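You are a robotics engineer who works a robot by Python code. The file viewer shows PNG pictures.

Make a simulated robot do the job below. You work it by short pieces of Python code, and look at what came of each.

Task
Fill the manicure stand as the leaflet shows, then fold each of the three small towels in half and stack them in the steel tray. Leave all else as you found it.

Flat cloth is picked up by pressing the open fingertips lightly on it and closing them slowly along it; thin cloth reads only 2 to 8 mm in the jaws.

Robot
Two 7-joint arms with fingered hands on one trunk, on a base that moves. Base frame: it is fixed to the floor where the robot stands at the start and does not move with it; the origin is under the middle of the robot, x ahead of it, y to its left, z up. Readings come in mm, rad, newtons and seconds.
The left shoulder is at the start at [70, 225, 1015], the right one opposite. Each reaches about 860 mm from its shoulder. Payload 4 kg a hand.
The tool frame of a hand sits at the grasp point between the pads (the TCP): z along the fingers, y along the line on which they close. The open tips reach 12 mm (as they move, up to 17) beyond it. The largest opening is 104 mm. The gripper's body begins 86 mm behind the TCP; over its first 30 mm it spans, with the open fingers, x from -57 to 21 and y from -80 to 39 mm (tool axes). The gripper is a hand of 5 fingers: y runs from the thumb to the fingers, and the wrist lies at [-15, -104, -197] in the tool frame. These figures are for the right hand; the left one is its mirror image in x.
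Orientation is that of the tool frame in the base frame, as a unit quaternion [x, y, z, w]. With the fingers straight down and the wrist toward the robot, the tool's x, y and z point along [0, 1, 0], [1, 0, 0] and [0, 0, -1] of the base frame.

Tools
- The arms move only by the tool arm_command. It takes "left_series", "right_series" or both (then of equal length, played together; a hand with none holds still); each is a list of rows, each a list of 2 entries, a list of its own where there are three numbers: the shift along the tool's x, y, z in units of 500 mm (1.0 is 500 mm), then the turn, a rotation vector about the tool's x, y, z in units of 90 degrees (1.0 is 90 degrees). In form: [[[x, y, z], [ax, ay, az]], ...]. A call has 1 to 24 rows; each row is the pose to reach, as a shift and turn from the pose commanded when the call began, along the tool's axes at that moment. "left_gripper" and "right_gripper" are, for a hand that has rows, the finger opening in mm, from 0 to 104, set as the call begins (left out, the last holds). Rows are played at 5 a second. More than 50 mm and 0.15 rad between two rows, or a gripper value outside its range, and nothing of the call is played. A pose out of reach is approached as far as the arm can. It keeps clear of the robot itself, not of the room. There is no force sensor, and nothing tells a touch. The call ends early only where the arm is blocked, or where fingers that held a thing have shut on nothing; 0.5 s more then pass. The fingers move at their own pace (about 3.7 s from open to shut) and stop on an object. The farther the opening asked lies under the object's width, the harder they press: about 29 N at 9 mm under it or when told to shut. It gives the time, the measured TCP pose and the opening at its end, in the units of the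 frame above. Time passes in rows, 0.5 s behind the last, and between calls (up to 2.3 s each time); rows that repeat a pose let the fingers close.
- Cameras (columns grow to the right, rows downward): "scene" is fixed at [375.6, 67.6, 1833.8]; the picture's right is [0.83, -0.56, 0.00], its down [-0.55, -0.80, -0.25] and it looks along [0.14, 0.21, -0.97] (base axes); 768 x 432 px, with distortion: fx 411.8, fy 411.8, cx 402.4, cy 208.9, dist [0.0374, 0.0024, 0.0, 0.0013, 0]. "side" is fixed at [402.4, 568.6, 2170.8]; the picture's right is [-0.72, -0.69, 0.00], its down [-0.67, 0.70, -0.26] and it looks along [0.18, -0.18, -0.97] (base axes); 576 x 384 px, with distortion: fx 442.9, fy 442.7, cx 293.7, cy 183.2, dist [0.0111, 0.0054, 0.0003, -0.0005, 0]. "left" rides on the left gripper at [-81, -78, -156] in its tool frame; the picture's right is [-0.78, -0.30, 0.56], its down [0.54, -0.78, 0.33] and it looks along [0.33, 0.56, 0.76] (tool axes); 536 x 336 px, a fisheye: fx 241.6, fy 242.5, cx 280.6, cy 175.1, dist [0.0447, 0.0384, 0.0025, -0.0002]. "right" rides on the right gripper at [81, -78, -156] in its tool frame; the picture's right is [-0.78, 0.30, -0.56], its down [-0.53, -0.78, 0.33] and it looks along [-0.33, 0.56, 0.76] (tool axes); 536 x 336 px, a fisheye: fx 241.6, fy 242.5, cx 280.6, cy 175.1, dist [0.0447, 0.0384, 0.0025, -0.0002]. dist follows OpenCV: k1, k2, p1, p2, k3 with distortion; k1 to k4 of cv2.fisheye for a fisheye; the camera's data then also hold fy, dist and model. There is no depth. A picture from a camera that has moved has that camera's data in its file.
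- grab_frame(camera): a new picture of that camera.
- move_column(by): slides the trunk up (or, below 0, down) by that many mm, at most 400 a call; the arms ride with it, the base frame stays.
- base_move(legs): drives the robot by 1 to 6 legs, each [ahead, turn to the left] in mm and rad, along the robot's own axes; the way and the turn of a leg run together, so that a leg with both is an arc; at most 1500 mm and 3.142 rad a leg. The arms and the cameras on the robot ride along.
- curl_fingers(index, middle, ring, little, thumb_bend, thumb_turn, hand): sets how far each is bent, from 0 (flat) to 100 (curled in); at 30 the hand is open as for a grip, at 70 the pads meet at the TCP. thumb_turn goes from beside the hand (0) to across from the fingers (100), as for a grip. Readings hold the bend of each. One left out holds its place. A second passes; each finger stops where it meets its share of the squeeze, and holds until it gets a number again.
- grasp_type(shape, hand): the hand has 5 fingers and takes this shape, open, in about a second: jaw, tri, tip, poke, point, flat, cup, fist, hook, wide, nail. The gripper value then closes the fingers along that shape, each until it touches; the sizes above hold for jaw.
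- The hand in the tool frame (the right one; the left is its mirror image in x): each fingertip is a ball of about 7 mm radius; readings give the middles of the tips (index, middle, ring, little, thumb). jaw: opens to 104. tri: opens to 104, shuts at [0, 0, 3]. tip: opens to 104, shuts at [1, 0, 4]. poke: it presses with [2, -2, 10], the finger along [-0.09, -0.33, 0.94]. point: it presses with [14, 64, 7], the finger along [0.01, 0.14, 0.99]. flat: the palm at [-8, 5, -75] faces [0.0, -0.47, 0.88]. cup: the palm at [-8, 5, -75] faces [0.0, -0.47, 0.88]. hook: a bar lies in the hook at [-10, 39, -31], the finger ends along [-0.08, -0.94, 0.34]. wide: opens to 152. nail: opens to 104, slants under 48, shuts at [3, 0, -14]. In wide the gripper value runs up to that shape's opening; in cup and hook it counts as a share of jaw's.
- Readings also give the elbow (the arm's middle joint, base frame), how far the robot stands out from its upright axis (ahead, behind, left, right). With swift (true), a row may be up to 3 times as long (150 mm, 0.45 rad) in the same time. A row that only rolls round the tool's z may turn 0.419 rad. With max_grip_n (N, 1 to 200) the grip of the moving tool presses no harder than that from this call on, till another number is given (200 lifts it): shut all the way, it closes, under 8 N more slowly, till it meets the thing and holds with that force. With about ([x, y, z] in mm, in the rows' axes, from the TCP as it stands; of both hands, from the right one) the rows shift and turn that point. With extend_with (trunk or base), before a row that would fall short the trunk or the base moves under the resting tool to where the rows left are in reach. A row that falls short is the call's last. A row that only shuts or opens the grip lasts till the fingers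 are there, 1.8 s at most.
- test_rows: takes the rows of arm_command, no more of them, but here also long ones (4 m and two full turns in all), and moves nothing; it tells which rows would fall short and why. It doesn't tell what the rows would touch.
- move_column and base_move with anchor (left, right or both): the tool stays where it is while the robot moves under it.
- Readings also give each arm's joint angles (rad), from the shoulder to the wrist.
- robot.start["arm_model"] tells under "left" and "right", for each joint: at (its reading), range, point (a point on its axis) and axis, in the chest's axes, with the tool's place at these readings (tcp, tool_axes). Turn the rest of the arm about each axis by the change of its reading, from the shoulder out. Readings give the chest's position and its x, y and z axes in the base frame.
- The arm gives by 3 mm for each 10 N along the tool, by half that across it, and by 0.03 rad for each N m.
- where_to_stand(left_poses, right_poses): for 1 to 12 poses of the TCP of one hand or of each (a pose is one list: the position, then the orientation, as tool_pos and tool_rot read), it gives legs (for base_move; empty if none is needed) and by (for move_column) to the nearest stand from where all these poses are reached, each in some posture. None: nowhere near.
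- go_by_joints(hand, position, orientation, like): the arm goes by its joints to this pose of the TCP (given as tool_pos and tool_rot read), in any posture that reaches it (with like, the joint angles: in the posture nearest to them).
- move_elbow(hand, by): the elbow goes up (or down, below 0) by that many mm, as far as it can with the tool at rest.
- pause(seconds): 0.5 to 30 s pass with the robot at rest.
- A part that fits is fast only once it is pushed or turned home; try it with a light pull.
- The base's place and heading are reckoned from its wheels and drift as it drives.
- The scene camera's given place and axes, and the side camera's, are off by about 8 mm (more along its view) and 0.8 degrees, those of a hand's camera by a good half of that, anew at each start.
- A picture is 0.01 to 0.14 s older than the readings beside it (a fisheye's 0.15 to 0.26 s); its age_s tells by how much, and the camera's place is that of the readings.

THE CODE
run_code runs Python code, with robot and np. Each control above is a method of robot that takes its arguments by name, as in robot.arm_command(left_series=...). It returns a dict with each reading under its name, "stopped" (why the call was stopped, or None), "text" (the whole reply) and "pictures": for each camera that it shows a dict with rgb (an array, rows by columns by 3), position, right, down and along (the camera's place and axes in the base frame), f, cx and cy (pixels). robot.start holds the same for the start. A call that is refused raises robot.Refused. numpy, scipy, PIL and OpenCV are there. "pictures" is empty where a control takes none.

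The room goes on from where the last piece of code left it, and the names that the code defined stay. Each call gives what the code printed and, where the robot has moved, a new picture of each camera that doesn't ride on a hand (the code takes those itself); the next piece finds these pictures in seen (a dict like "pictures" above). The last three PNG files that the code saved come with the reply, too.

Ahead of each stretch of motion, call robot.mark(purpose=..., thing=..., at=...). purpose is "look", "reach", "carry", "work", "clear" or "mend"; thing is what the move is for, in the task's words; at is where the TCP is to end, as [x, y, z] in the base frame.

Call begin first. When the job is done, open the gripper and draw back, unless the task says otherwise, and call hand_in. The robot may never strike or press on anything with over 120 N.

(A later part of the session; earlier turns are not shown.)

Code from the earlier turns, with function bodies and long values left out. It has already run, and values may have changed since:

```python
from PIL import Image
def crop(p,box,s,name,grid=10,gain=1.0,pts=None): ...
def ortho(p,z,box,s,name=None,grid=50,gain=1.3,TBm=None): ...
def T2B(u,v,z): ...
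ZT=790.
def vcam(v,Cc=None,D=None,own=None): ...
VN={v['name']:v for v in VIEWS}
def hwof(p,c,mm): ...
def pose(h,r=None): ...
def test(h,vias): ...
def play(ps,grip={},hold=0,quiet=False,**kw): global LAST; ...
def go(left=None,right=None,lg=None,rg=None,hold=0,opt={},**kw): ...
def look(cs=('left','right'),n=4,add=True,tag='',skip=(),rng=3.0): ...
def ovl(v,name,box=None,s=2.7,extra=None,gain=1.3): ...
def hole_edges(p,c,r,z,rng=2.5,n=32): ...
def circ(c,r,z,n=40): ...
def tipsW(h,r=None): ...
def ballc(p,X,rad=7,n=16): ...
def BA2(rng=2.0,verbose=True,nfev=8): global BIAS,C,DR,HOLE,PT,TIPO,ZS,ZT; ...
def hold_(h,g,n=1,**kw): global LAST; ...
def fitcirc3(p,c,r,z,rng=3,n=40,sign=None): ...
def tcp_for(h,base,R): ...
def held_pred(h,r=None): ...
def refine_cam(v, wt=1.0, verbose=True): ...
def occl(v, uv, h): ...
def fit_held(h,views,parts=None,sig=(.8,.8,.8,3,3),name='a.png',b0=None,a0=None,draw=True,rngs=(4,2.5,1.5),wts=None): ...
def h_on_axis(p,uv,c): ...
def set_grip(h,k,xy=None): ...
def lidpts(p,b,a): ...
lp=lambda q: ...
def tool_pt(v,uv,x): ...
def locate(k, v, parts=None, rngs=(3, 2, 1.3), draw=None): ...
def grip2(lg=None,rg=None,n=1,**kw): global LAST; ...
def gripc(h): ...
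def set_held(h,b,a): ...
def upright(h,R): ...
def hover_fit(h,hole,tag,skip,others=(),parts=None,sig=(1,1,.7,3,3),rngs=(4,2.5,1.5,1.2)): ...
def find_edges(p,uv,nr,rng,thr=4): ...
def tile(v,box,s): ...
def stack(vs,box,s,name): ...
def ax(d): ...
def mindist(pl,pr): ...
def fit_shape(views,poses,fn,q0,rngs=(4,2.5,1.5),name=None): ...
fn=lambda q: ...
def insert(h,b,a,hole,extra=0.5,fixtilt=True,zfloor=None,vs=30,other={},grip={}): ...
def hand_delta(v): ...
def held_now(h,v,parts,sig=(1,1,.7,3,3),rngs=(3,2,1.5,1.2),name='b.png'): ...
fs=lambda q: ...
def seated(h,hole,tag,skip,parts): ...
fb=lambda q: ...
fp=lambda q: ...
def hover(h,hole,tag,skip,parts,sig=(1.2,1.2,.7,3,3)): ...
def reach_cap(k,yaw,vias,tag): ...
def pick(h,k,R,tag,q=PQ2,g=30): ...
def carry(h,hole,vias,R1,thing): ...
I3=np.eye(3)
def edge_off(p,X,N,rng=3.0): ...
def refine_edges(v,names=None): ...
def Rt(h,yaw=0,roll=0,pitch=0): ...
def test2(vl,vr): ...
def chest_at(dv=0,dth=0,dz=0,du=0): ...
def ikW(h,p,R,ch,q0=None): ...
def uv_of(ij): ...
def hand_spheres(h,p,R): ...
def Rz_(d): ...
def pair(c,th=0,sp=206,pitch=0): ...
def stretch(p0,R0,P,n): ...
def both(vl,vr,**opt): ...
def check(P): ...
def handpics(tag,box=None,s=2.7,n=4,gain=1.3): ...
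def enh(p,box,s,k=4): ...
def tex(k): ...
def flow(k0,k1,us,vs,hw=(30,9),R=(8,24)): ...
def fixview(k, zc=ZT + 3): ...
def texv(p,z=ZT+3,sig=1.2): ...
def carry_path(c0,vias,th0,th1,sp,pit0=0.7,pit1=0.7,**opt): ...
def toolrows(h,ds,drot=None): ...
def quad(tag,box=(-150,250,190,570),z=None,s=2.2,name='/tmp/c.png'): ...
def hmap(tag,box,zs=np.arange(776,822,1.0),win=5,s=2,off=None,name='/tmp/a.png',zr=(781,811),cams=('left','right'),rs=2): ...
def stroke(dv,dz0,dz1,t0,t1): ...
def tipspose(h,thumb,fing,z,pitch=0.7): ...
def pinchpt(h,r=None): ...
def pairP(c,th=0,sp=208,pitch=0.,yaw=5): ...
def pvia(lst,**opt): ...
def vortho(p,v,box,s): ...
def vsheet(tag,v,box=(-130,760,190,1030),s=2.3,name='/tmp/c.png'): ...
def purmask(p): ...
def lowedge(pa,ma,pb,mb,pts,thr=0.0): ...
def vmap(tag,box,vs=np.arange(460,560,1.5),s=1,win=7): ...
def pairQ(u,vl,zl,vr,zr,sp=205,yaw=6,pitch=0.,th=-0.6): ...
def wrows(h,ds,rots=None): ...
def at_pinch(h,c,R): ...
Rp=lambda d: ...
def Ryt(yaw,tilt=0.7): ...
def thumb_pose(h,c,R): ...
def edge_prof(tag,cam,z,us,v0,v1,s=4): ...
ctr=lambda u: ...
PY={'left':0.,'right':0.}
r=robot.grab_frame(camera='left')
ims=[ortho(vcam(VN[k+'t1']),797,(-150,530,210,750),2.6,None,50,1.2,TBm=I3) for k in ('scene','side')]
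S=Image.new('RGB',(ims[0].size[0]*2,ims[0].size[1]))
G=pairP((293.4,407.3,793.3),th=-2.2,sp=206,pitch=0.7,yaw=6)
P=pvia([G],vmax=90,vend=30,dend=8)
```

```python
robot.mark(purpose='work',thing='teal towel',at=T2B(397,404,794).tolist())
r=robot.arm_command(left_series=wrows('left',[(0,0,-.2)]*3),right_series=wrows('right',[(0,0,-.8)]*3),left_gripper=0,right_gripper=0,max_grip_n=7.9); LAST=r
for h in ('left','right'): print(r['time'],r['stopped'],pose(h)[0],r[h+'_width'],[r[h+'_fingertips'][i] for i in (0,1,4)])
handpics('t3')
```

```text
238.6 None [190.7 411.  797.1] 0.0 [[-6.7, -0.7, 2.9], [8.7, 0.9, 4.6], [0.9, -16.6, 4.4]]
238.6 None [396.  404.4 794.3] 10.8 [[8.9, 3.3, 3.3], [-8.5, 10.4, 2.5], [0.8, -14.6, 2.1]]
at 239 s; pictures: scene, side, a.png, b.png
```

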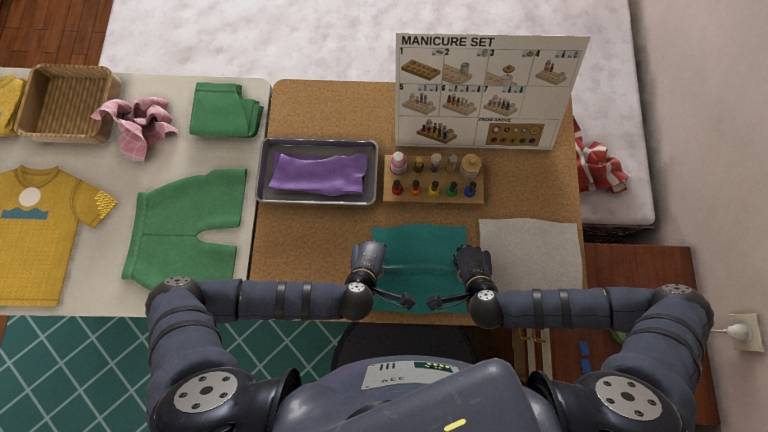

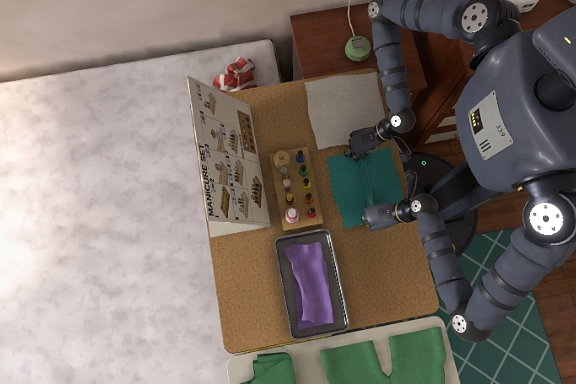

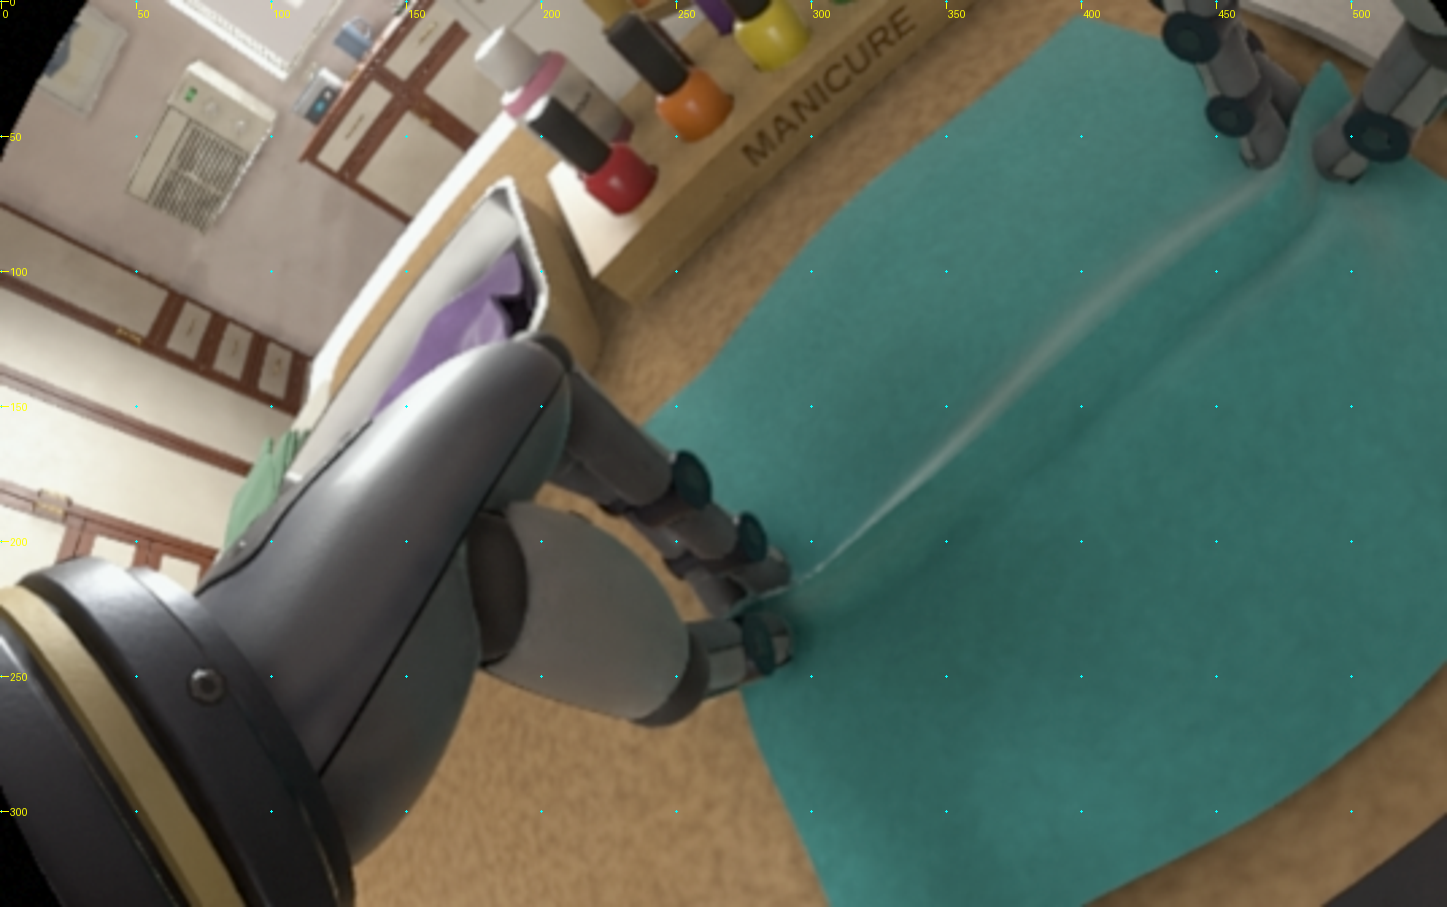

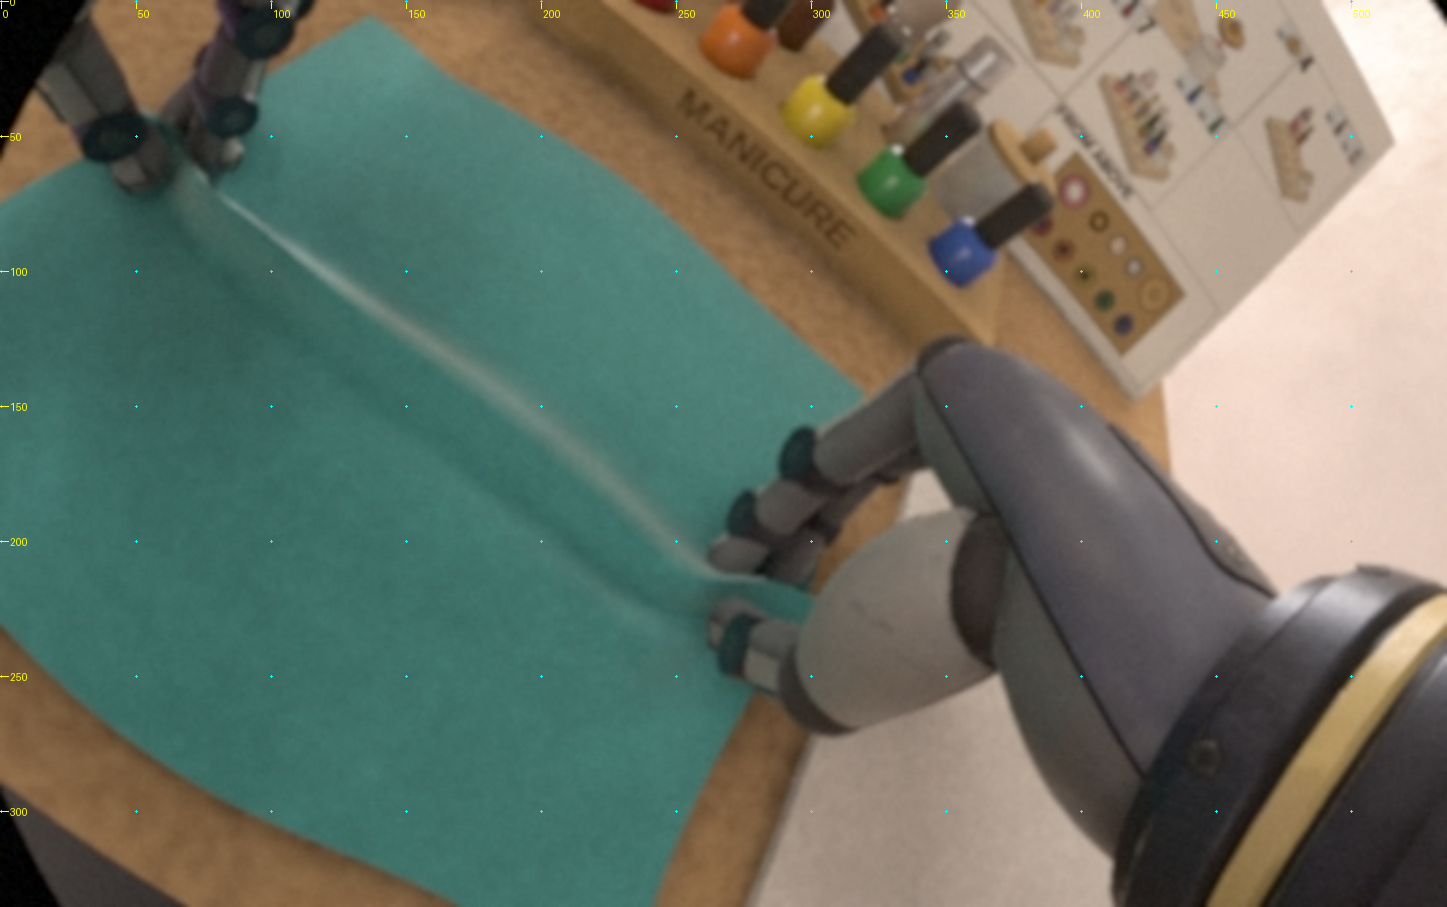

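```python
zl=[0.8,1.6,2.4,2.6,2.6,2.6]; zr=[0.8,1.5,2.0,2.0,2.0,2.0]
r=robot.arm_command(left_series=wrows('left',[(0,0,z) for z in zl]),right_series=wrows('right',[(0,0,z) for z in zr]),left_gripper=0,right_gripper=0,max_grip_n=11); LAST=r
for h in ('left','right'): print(r['time'],r['stopped'],pose(h)[0],r[h+'_width'],[r[h+'_fingertips'][i] for i in (0,1,4)])
handpics('t4')
def pinchzoom(tag,name='/tmp/c.png'):
    ims=[]
    for k,b in (('left',(240,180,330,270)),('right',(10,20,110,120)),('right',(230,170,320,260)),('left',(435,0,535,100))):
        crop(vcam(VN[k+tag]),b,720/(b[2]-b[0]),'/tmp/_t.png',grid=50,gain=1.6); ims.append(Image.open('/tmp/_t.png').copy())
    S=Image.new('RGB',(1440,1440))
    for i,im in enumerate(ims): S.paste(im,((i%2)*720,(i//2)*720))
    S.save(name)
pinchzoom('t4')
quad('t4',box=(140,250,450,570),z=ZT+3,s=2.2,name='/tmp/a.png')
```

```text
240.0 None [190.6 410.8 797.9] 0.0 [[-7.6, -0.2, 2.2], [8.7, 1.1, 5.2], [0.5, -14.7, 4.0]]
240.0 None [395.7 403.6 796.1] 3.1 [[8.7, 1.9, 4.4], [-8.8, 4.9, 2.3], [1.7, -13.4, 2.6]]
at 240 s; pictures: scene, side, _t.png, c.png, a.png
```

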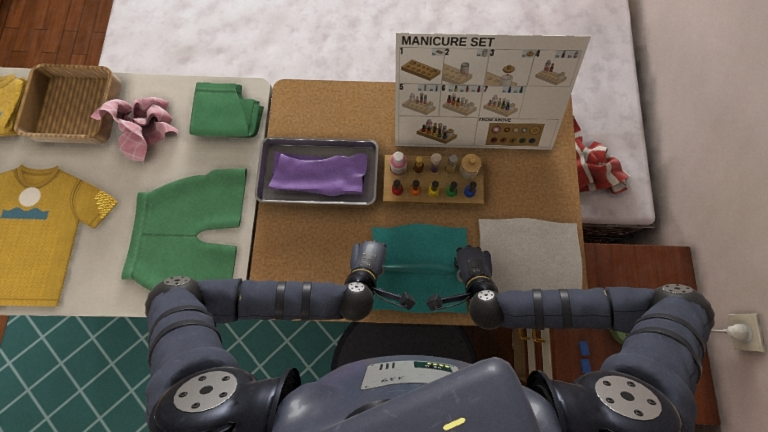

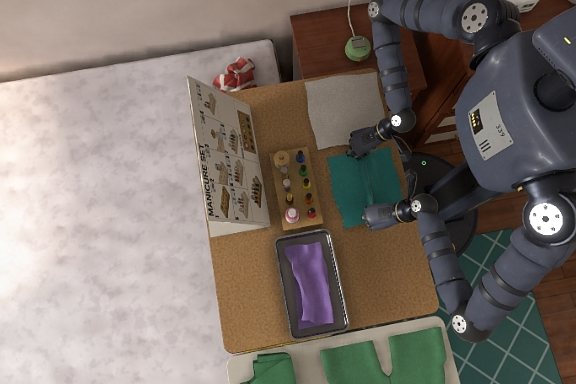

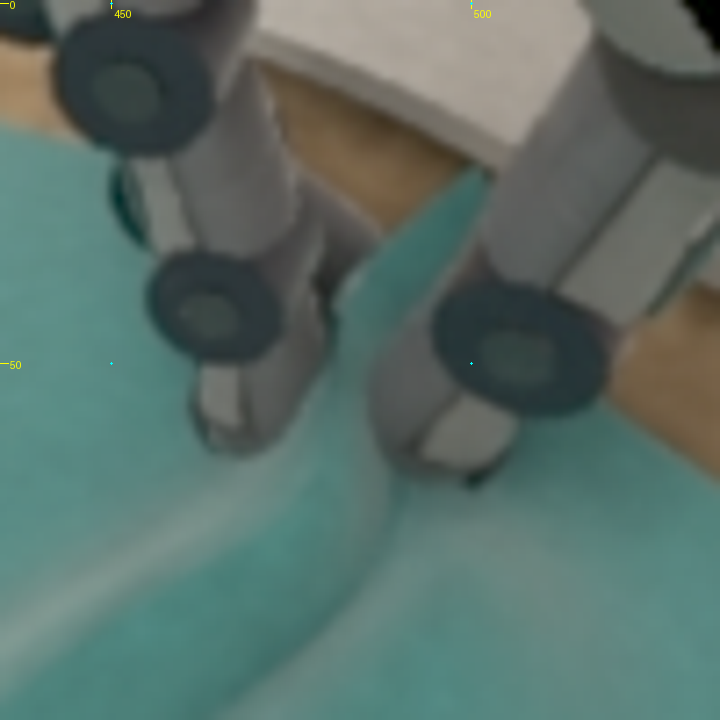

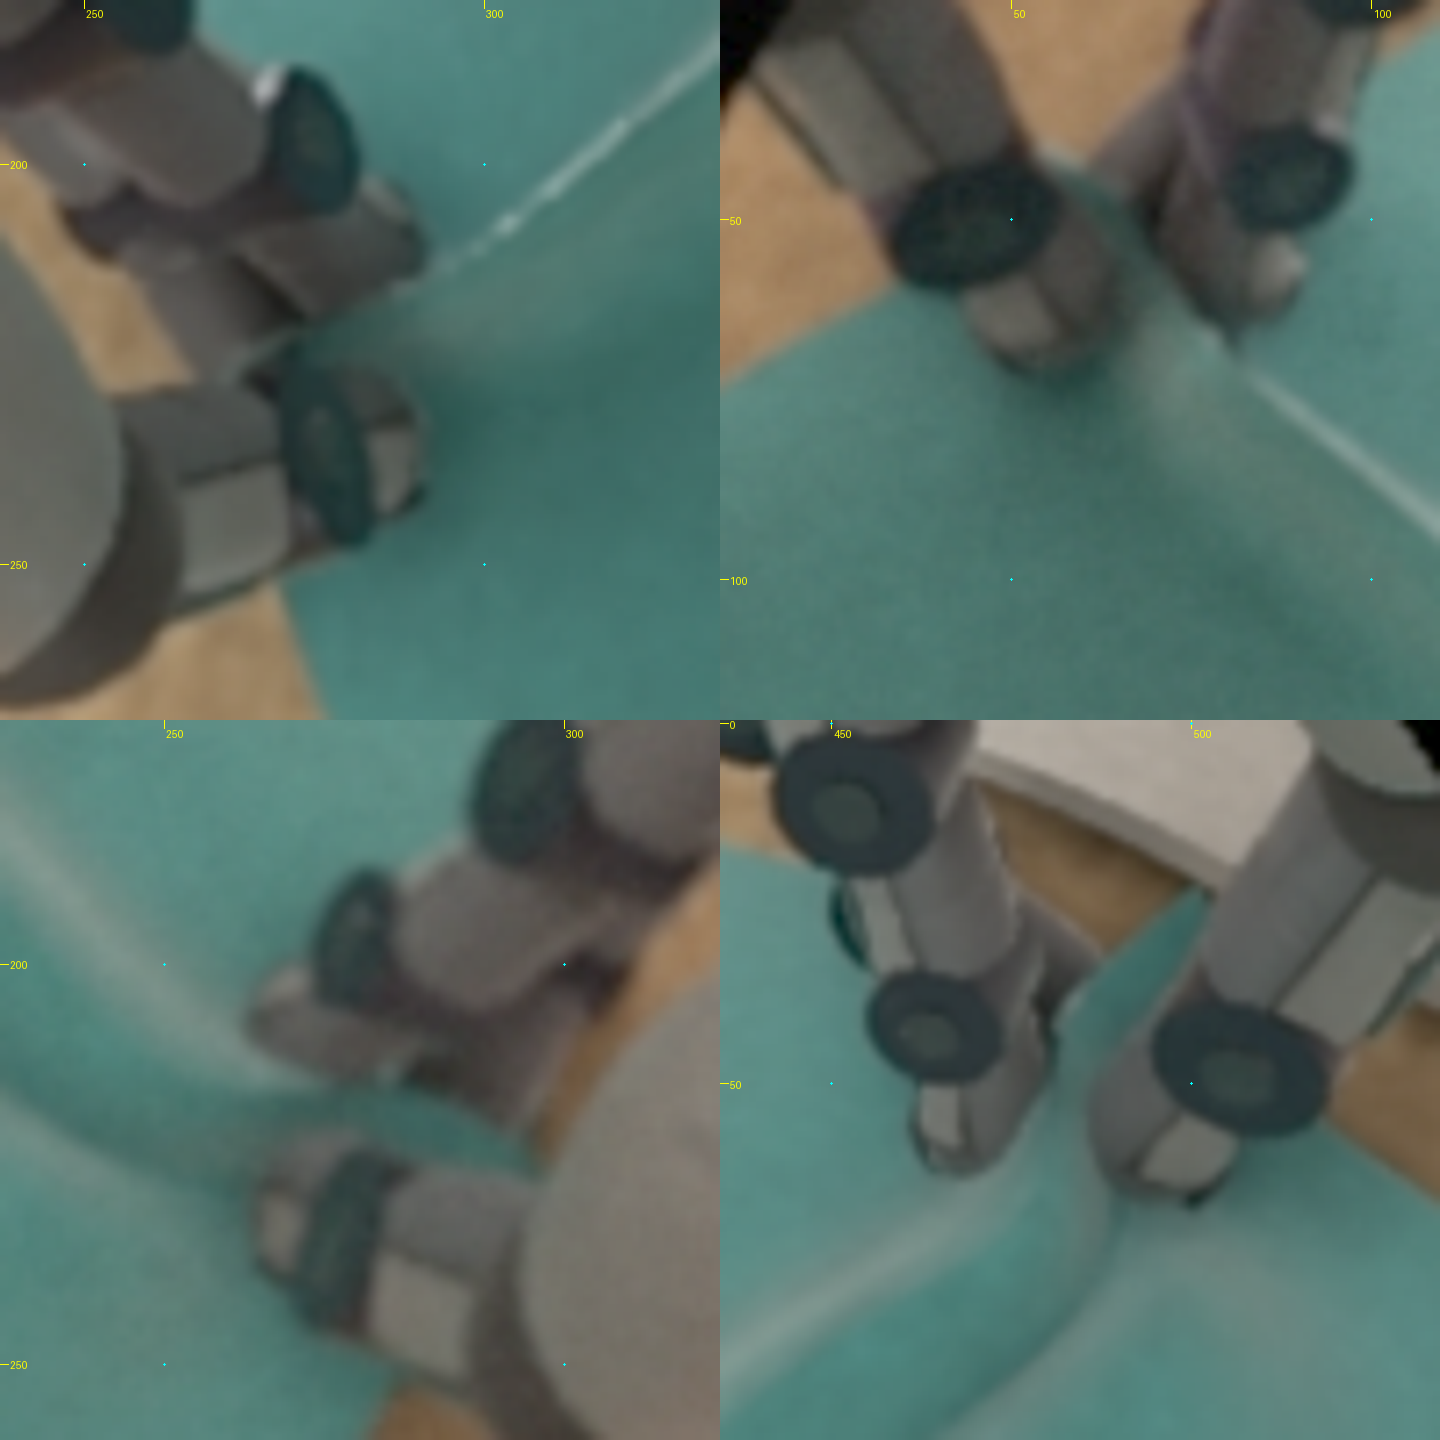

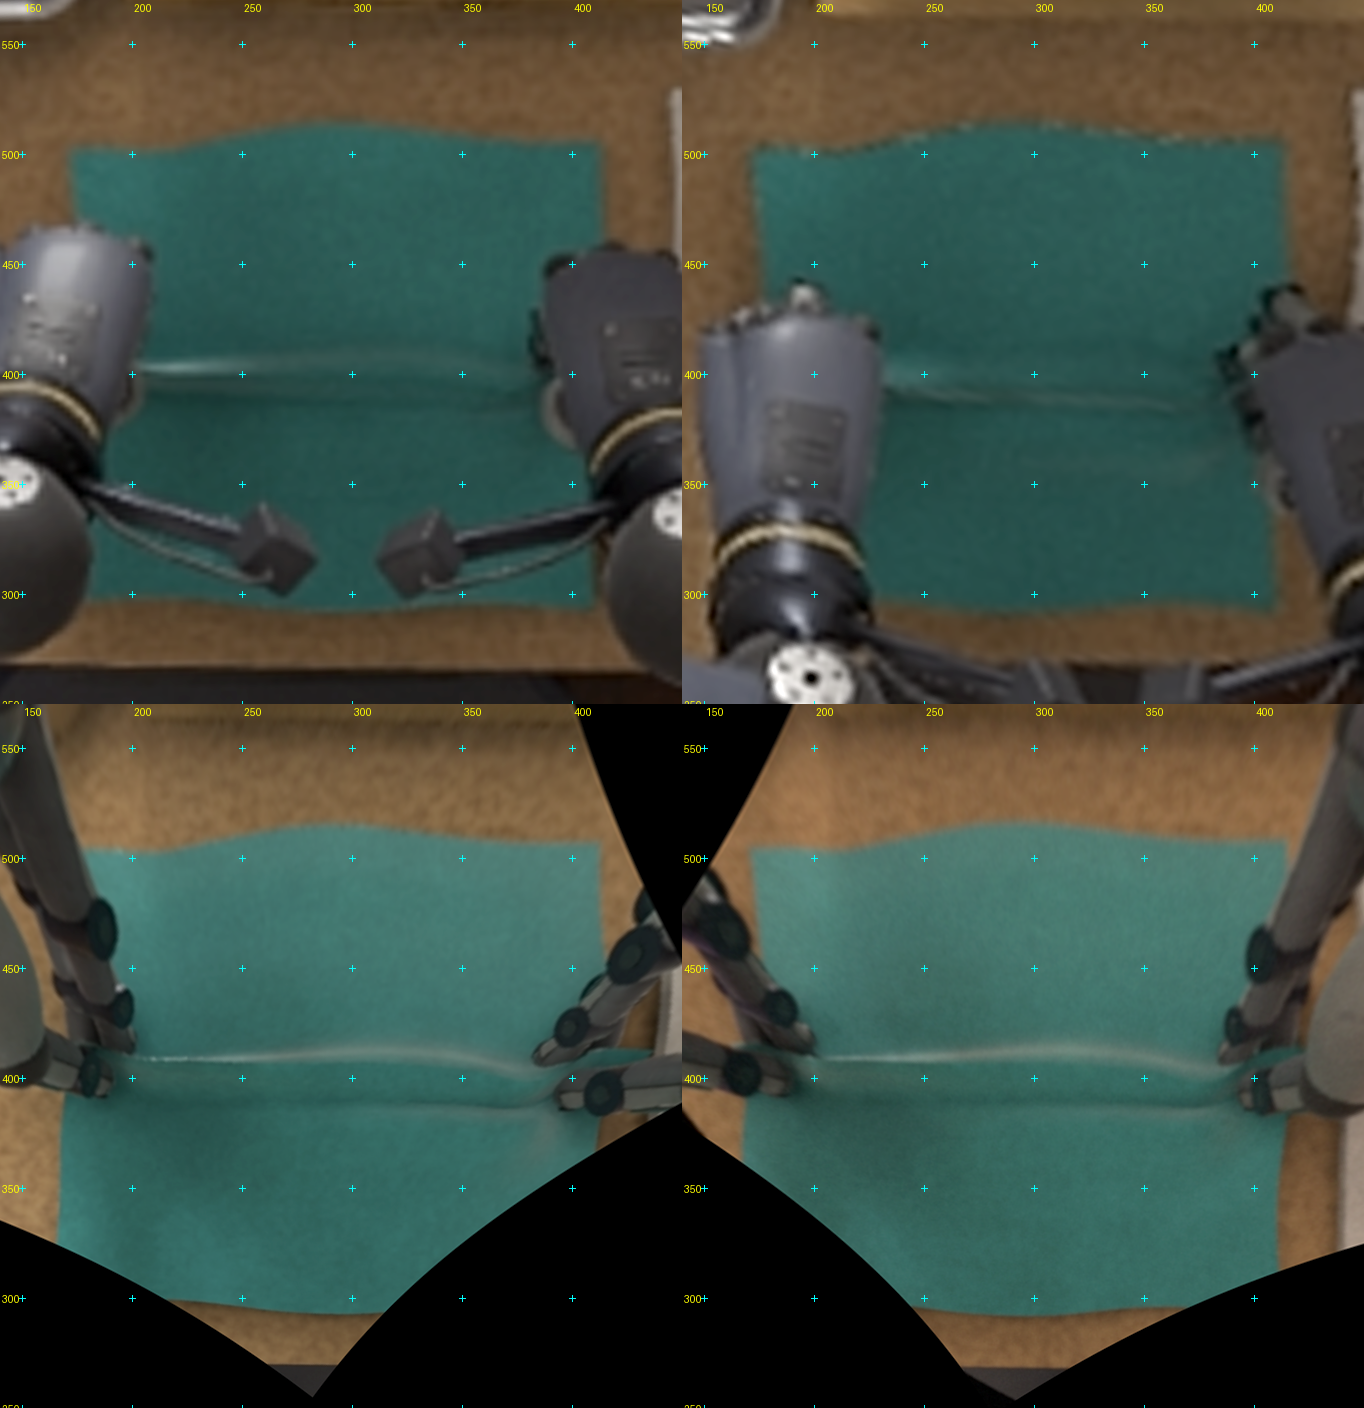

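```python
robot.mark(purpose='carry',thing='teal towel',at=T2B(395,410,825).tolist())
zs=[1.5,3.5,6,10,16,23,29]
r=robot.arm_command(left_series=wrows('left',[(z/29*1.0,z/29*2,z) for z in zs]),right_series=wrows('right',[(-z/29*1.0,z/29*3,z+z/29*1.0) for z in zs])); LAST=r
for h in ('left','right'): print(r['time'],r['stopped'],pose(h)[0],r[h+'_width'],[r[h+'_fingertips'][i] for i in (0,1,4)])
handpics('t5')
```

```text
241.9 None [191.6 412.8 826.4] 0.0 [[-7.8, 1.0, 4.0], [8.7, 1.1, 5.2], [0.5, -14.7, 4.0]]
241.9 None [395.5 407.1 823.8] 2.2 [[8.7, 1.9, 4.4], [-8.9, 3.6, 2.4], [-0.3, -12.8, 3.1]]
at 242 s; pictures: scene, side, a.png, b.png
```

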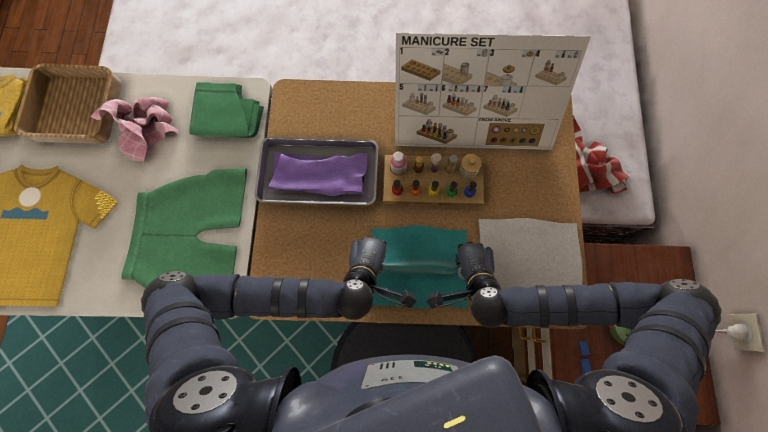

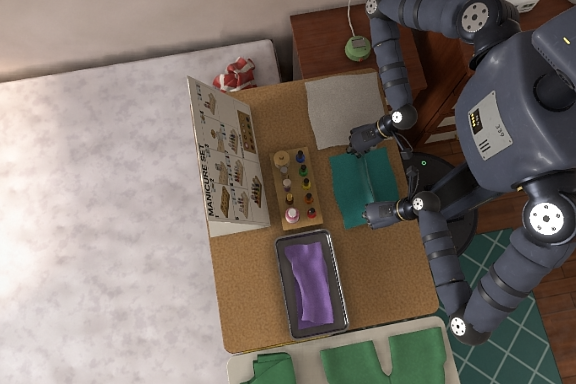

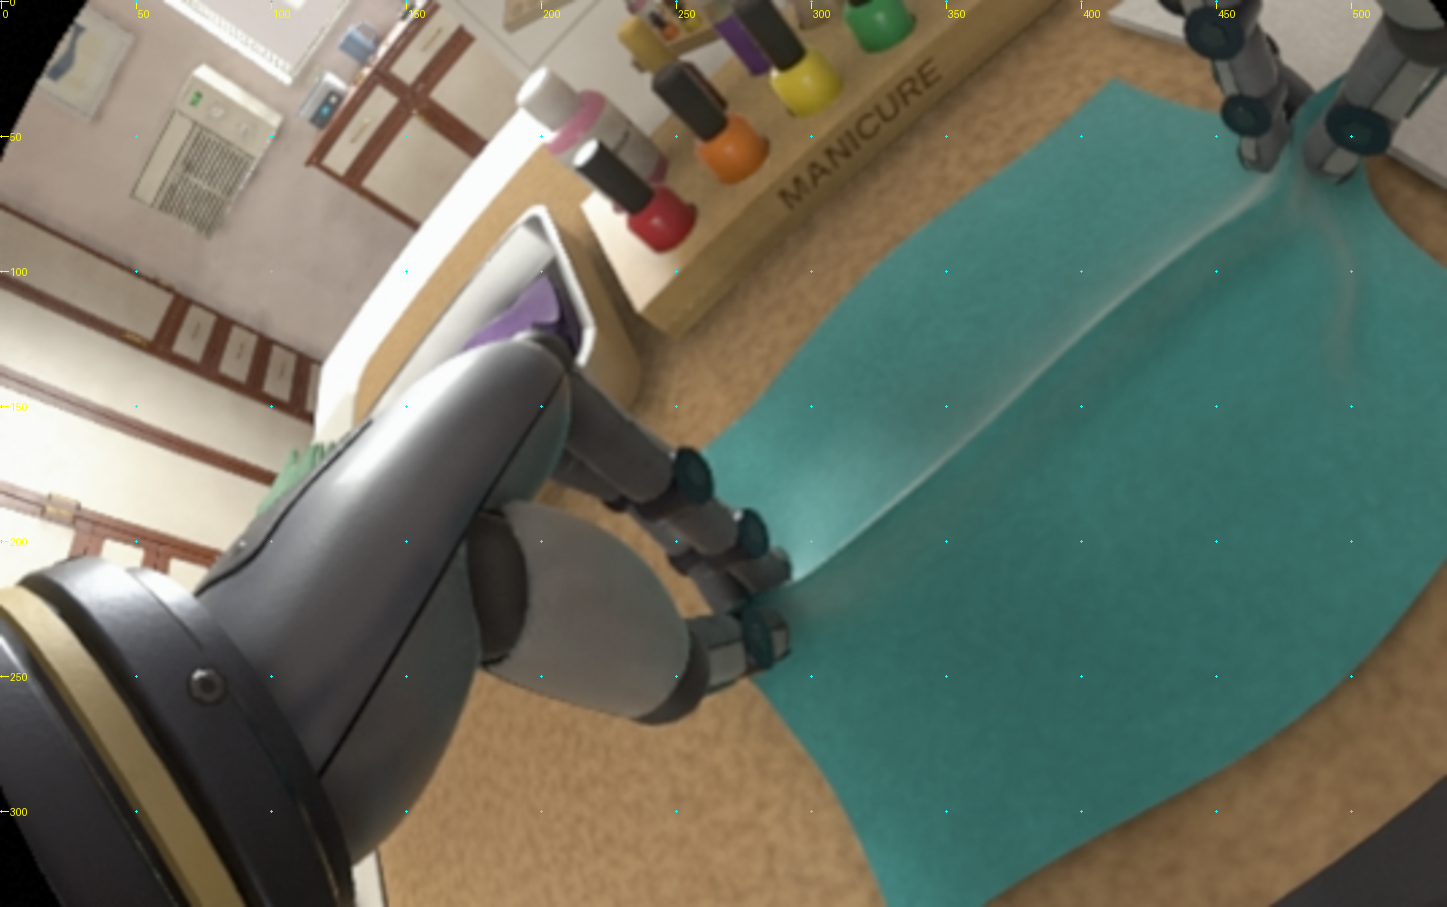

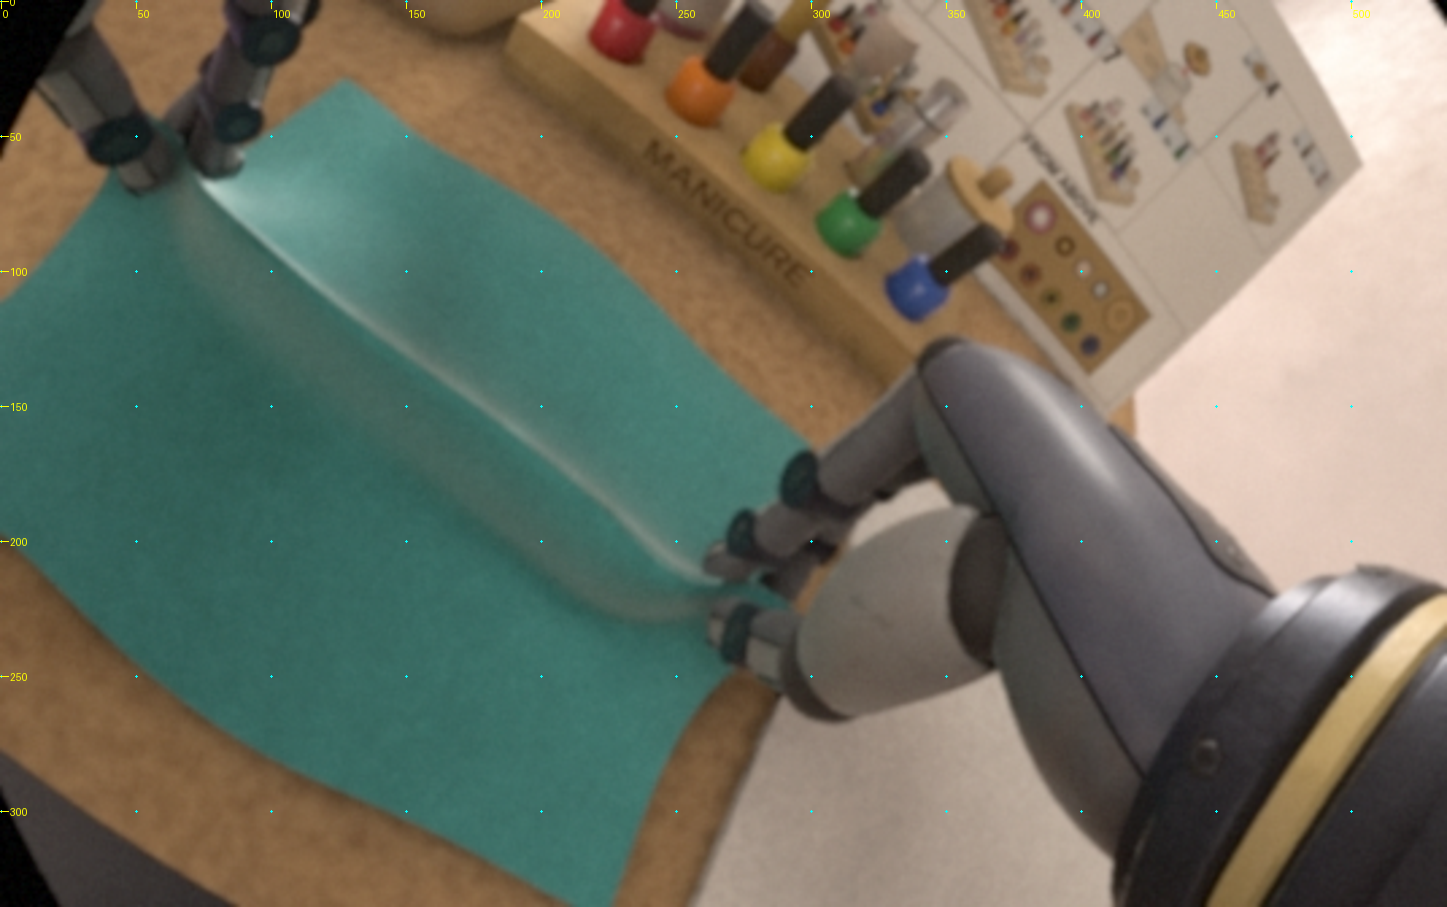

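```python
for h in ('left','right'):
    c,y=pinchpt(h); PY[h]=y; print(h,c,y)
SP=203.5
G1=pairP((285,440,935),th=-1.8,sp=SP,pitch=0.5,yaw=6)
G2=pairP((45,490,966),th=-1,sp=SP,pitch=0.5,yaw=6)
G3=pairP((27,610,968),th=-0.6,sp=SP,pitch=0.5,yaw=6)
G4=pairP((27,700,950),th=-0.6,sp=SP,pitch=0.5,yaw=6)
P=pvia([(G1,60),(G2,70),(G3,40),(G4,10)],vmax=170,acc=350)
check(P)
for a,b in zip(P['left'],P['right']): print(a[0],b[0],round(np.linalg.norm(a[0]-b[0]),1))
```

```text
left [190.6 406.1 823.3] -6.824999999999999
right [395.9 402.1 820.7] -5.025
n 19 gap [16, 15, 15, 14, 14, 14, 14, 14, 14, 14, 14, 14, 14, 14, 14, 14, 14, 14, 14]
left max step 33.2 0.003
right max step 33.4 0.002
['every row is in reach']
[191.  415.6 834.6] [394.9 409.7 832.1] 203.9
[189.6 422.7 855.3] [393.1 416.3 853.2] 203.6
[187.2 433.2 885.9] [390.2 426.  884.2] 203.2
[178.1 443.7 913.1] [381.  435.9 912.2] 203.0
[159.4 452.8 931.6] [362.3 444.9 931.2] 203.0
[131.2 460.6 941.7] [334.  452.9 941.5] 202.9
[ 99.  467.2 946.1] [301.7 459.9 946. ] 202.9
[ 66.7 473.7 950.2] [269.3 466.9 950.2] 202.8
[ 34.4 480.3 954.4] [236.9 473.8 954.3] 202.7
[  2.2 487.2 958.6] [204.6 481.1 958.5] 202.6
[-27.8 499.9 962.4] [174.6 494.2 962.4] 202.5
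[-49.9 520.1 965.2] [152.4 514.8 965.2] 202.4
[-62.7 547.5 966.8] [139.5 542.6 966.8] 202.3
[-68.2 580.1 967.4] [134.  575.4 967.4] 202.3
[-72.1 613.1 966.3] [130.2 608.5 966.4] 202.3
[-73.8 646.  962.2] [128.4 641.6 962.3] 202.3
[-74.  677.8 956.1] [128.3 673.6 956.1] 202.3
[-74.  699.4 951.8] [128.3 695.4 951.8] 202.3
[-74.  707.8 950.1] [128.3 703.9 950. ] 202.3
at 242 s; pictures: scene, side
```

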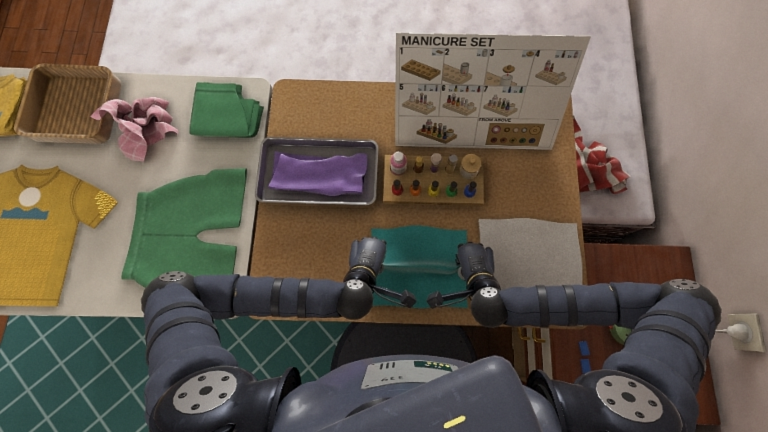

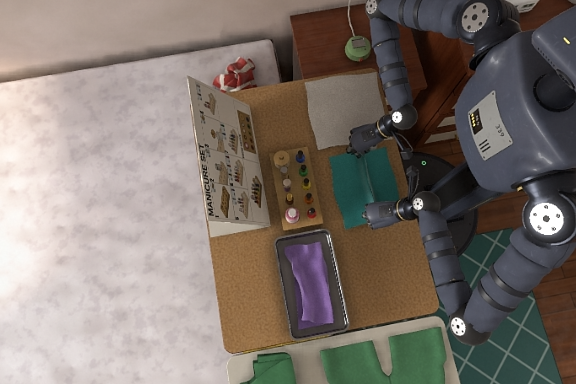

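```python
SP=204; YW=7.5
G1=pairP((285,440,935),th=-1.6,sp=SP,pitch=0.5,yaw=YW)
G2=pairP((45,490,966),th=-1,sp=SP,pitch=0.5,yaw=YW)
G3=pairP((27,610,968),th=-0.6,sp=SP,pitch=0.5,yaw=YW)
G4=pairP((27,700,950),th=-0.6,sp=SP,pitch=0.5,yaw=YW)
P=pvia([(G1,60),(G2,70),(G3,40),(G4,10)],vmax=160,acc=330)
check(P)
robot.mark(purpose='carry',thing='teal towel',at=T2B(129,600,815).tolist())
play(P)
handpics('t6')
quad('t6',box=(-150,560,210,780),z=850,s=2.6)
```

```text
n 20 gap [16, 17, 17, 19, 19, 20, 20, 20, 19, 19, 19, 19, 19, 19, 19, 19, 19, 19, 19, 19]
left max step 31.1 0.003
right max step 31.3 0.009
['every row is in reach']
rows 20 t 246.7 stopped None chest [ 268.1   87.5 1304.6]
left [-73.9 708.5 949.2] err [ 0.1  0.6 -0.9] rot err deg [0.22, -0.05, -0.19] w 0.0 tips [[-7.7, 0.0, 2.7], [8.7, 1.1, 5.2], [0.5, -14.7, 4.0]] q [1.09, 1.0, -1.36, 1.48, 1.03, -0.74, 0.49]
right [129.7 705.  949.1] err [ 1.3  1.1 -0.9] rot err deg [-0.16, -0.23, -0.11] w 2.2 tips [[8.7, 1.9, 4.4], [-8.9, 3.6, 2.4], [1.2, -14.0, 3.1]] q [1.18, -0.12, -1.49, 1.02, 0.58, -1.18, 1.18]
["left joints allow a turn about the tool's z of: [1.571, -2.443]", "right joints allow a turn about the tool's z of: [0.524, -1.396]"]
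at 247 s; pictures: scene, side, a.png, b.png, c.png
```

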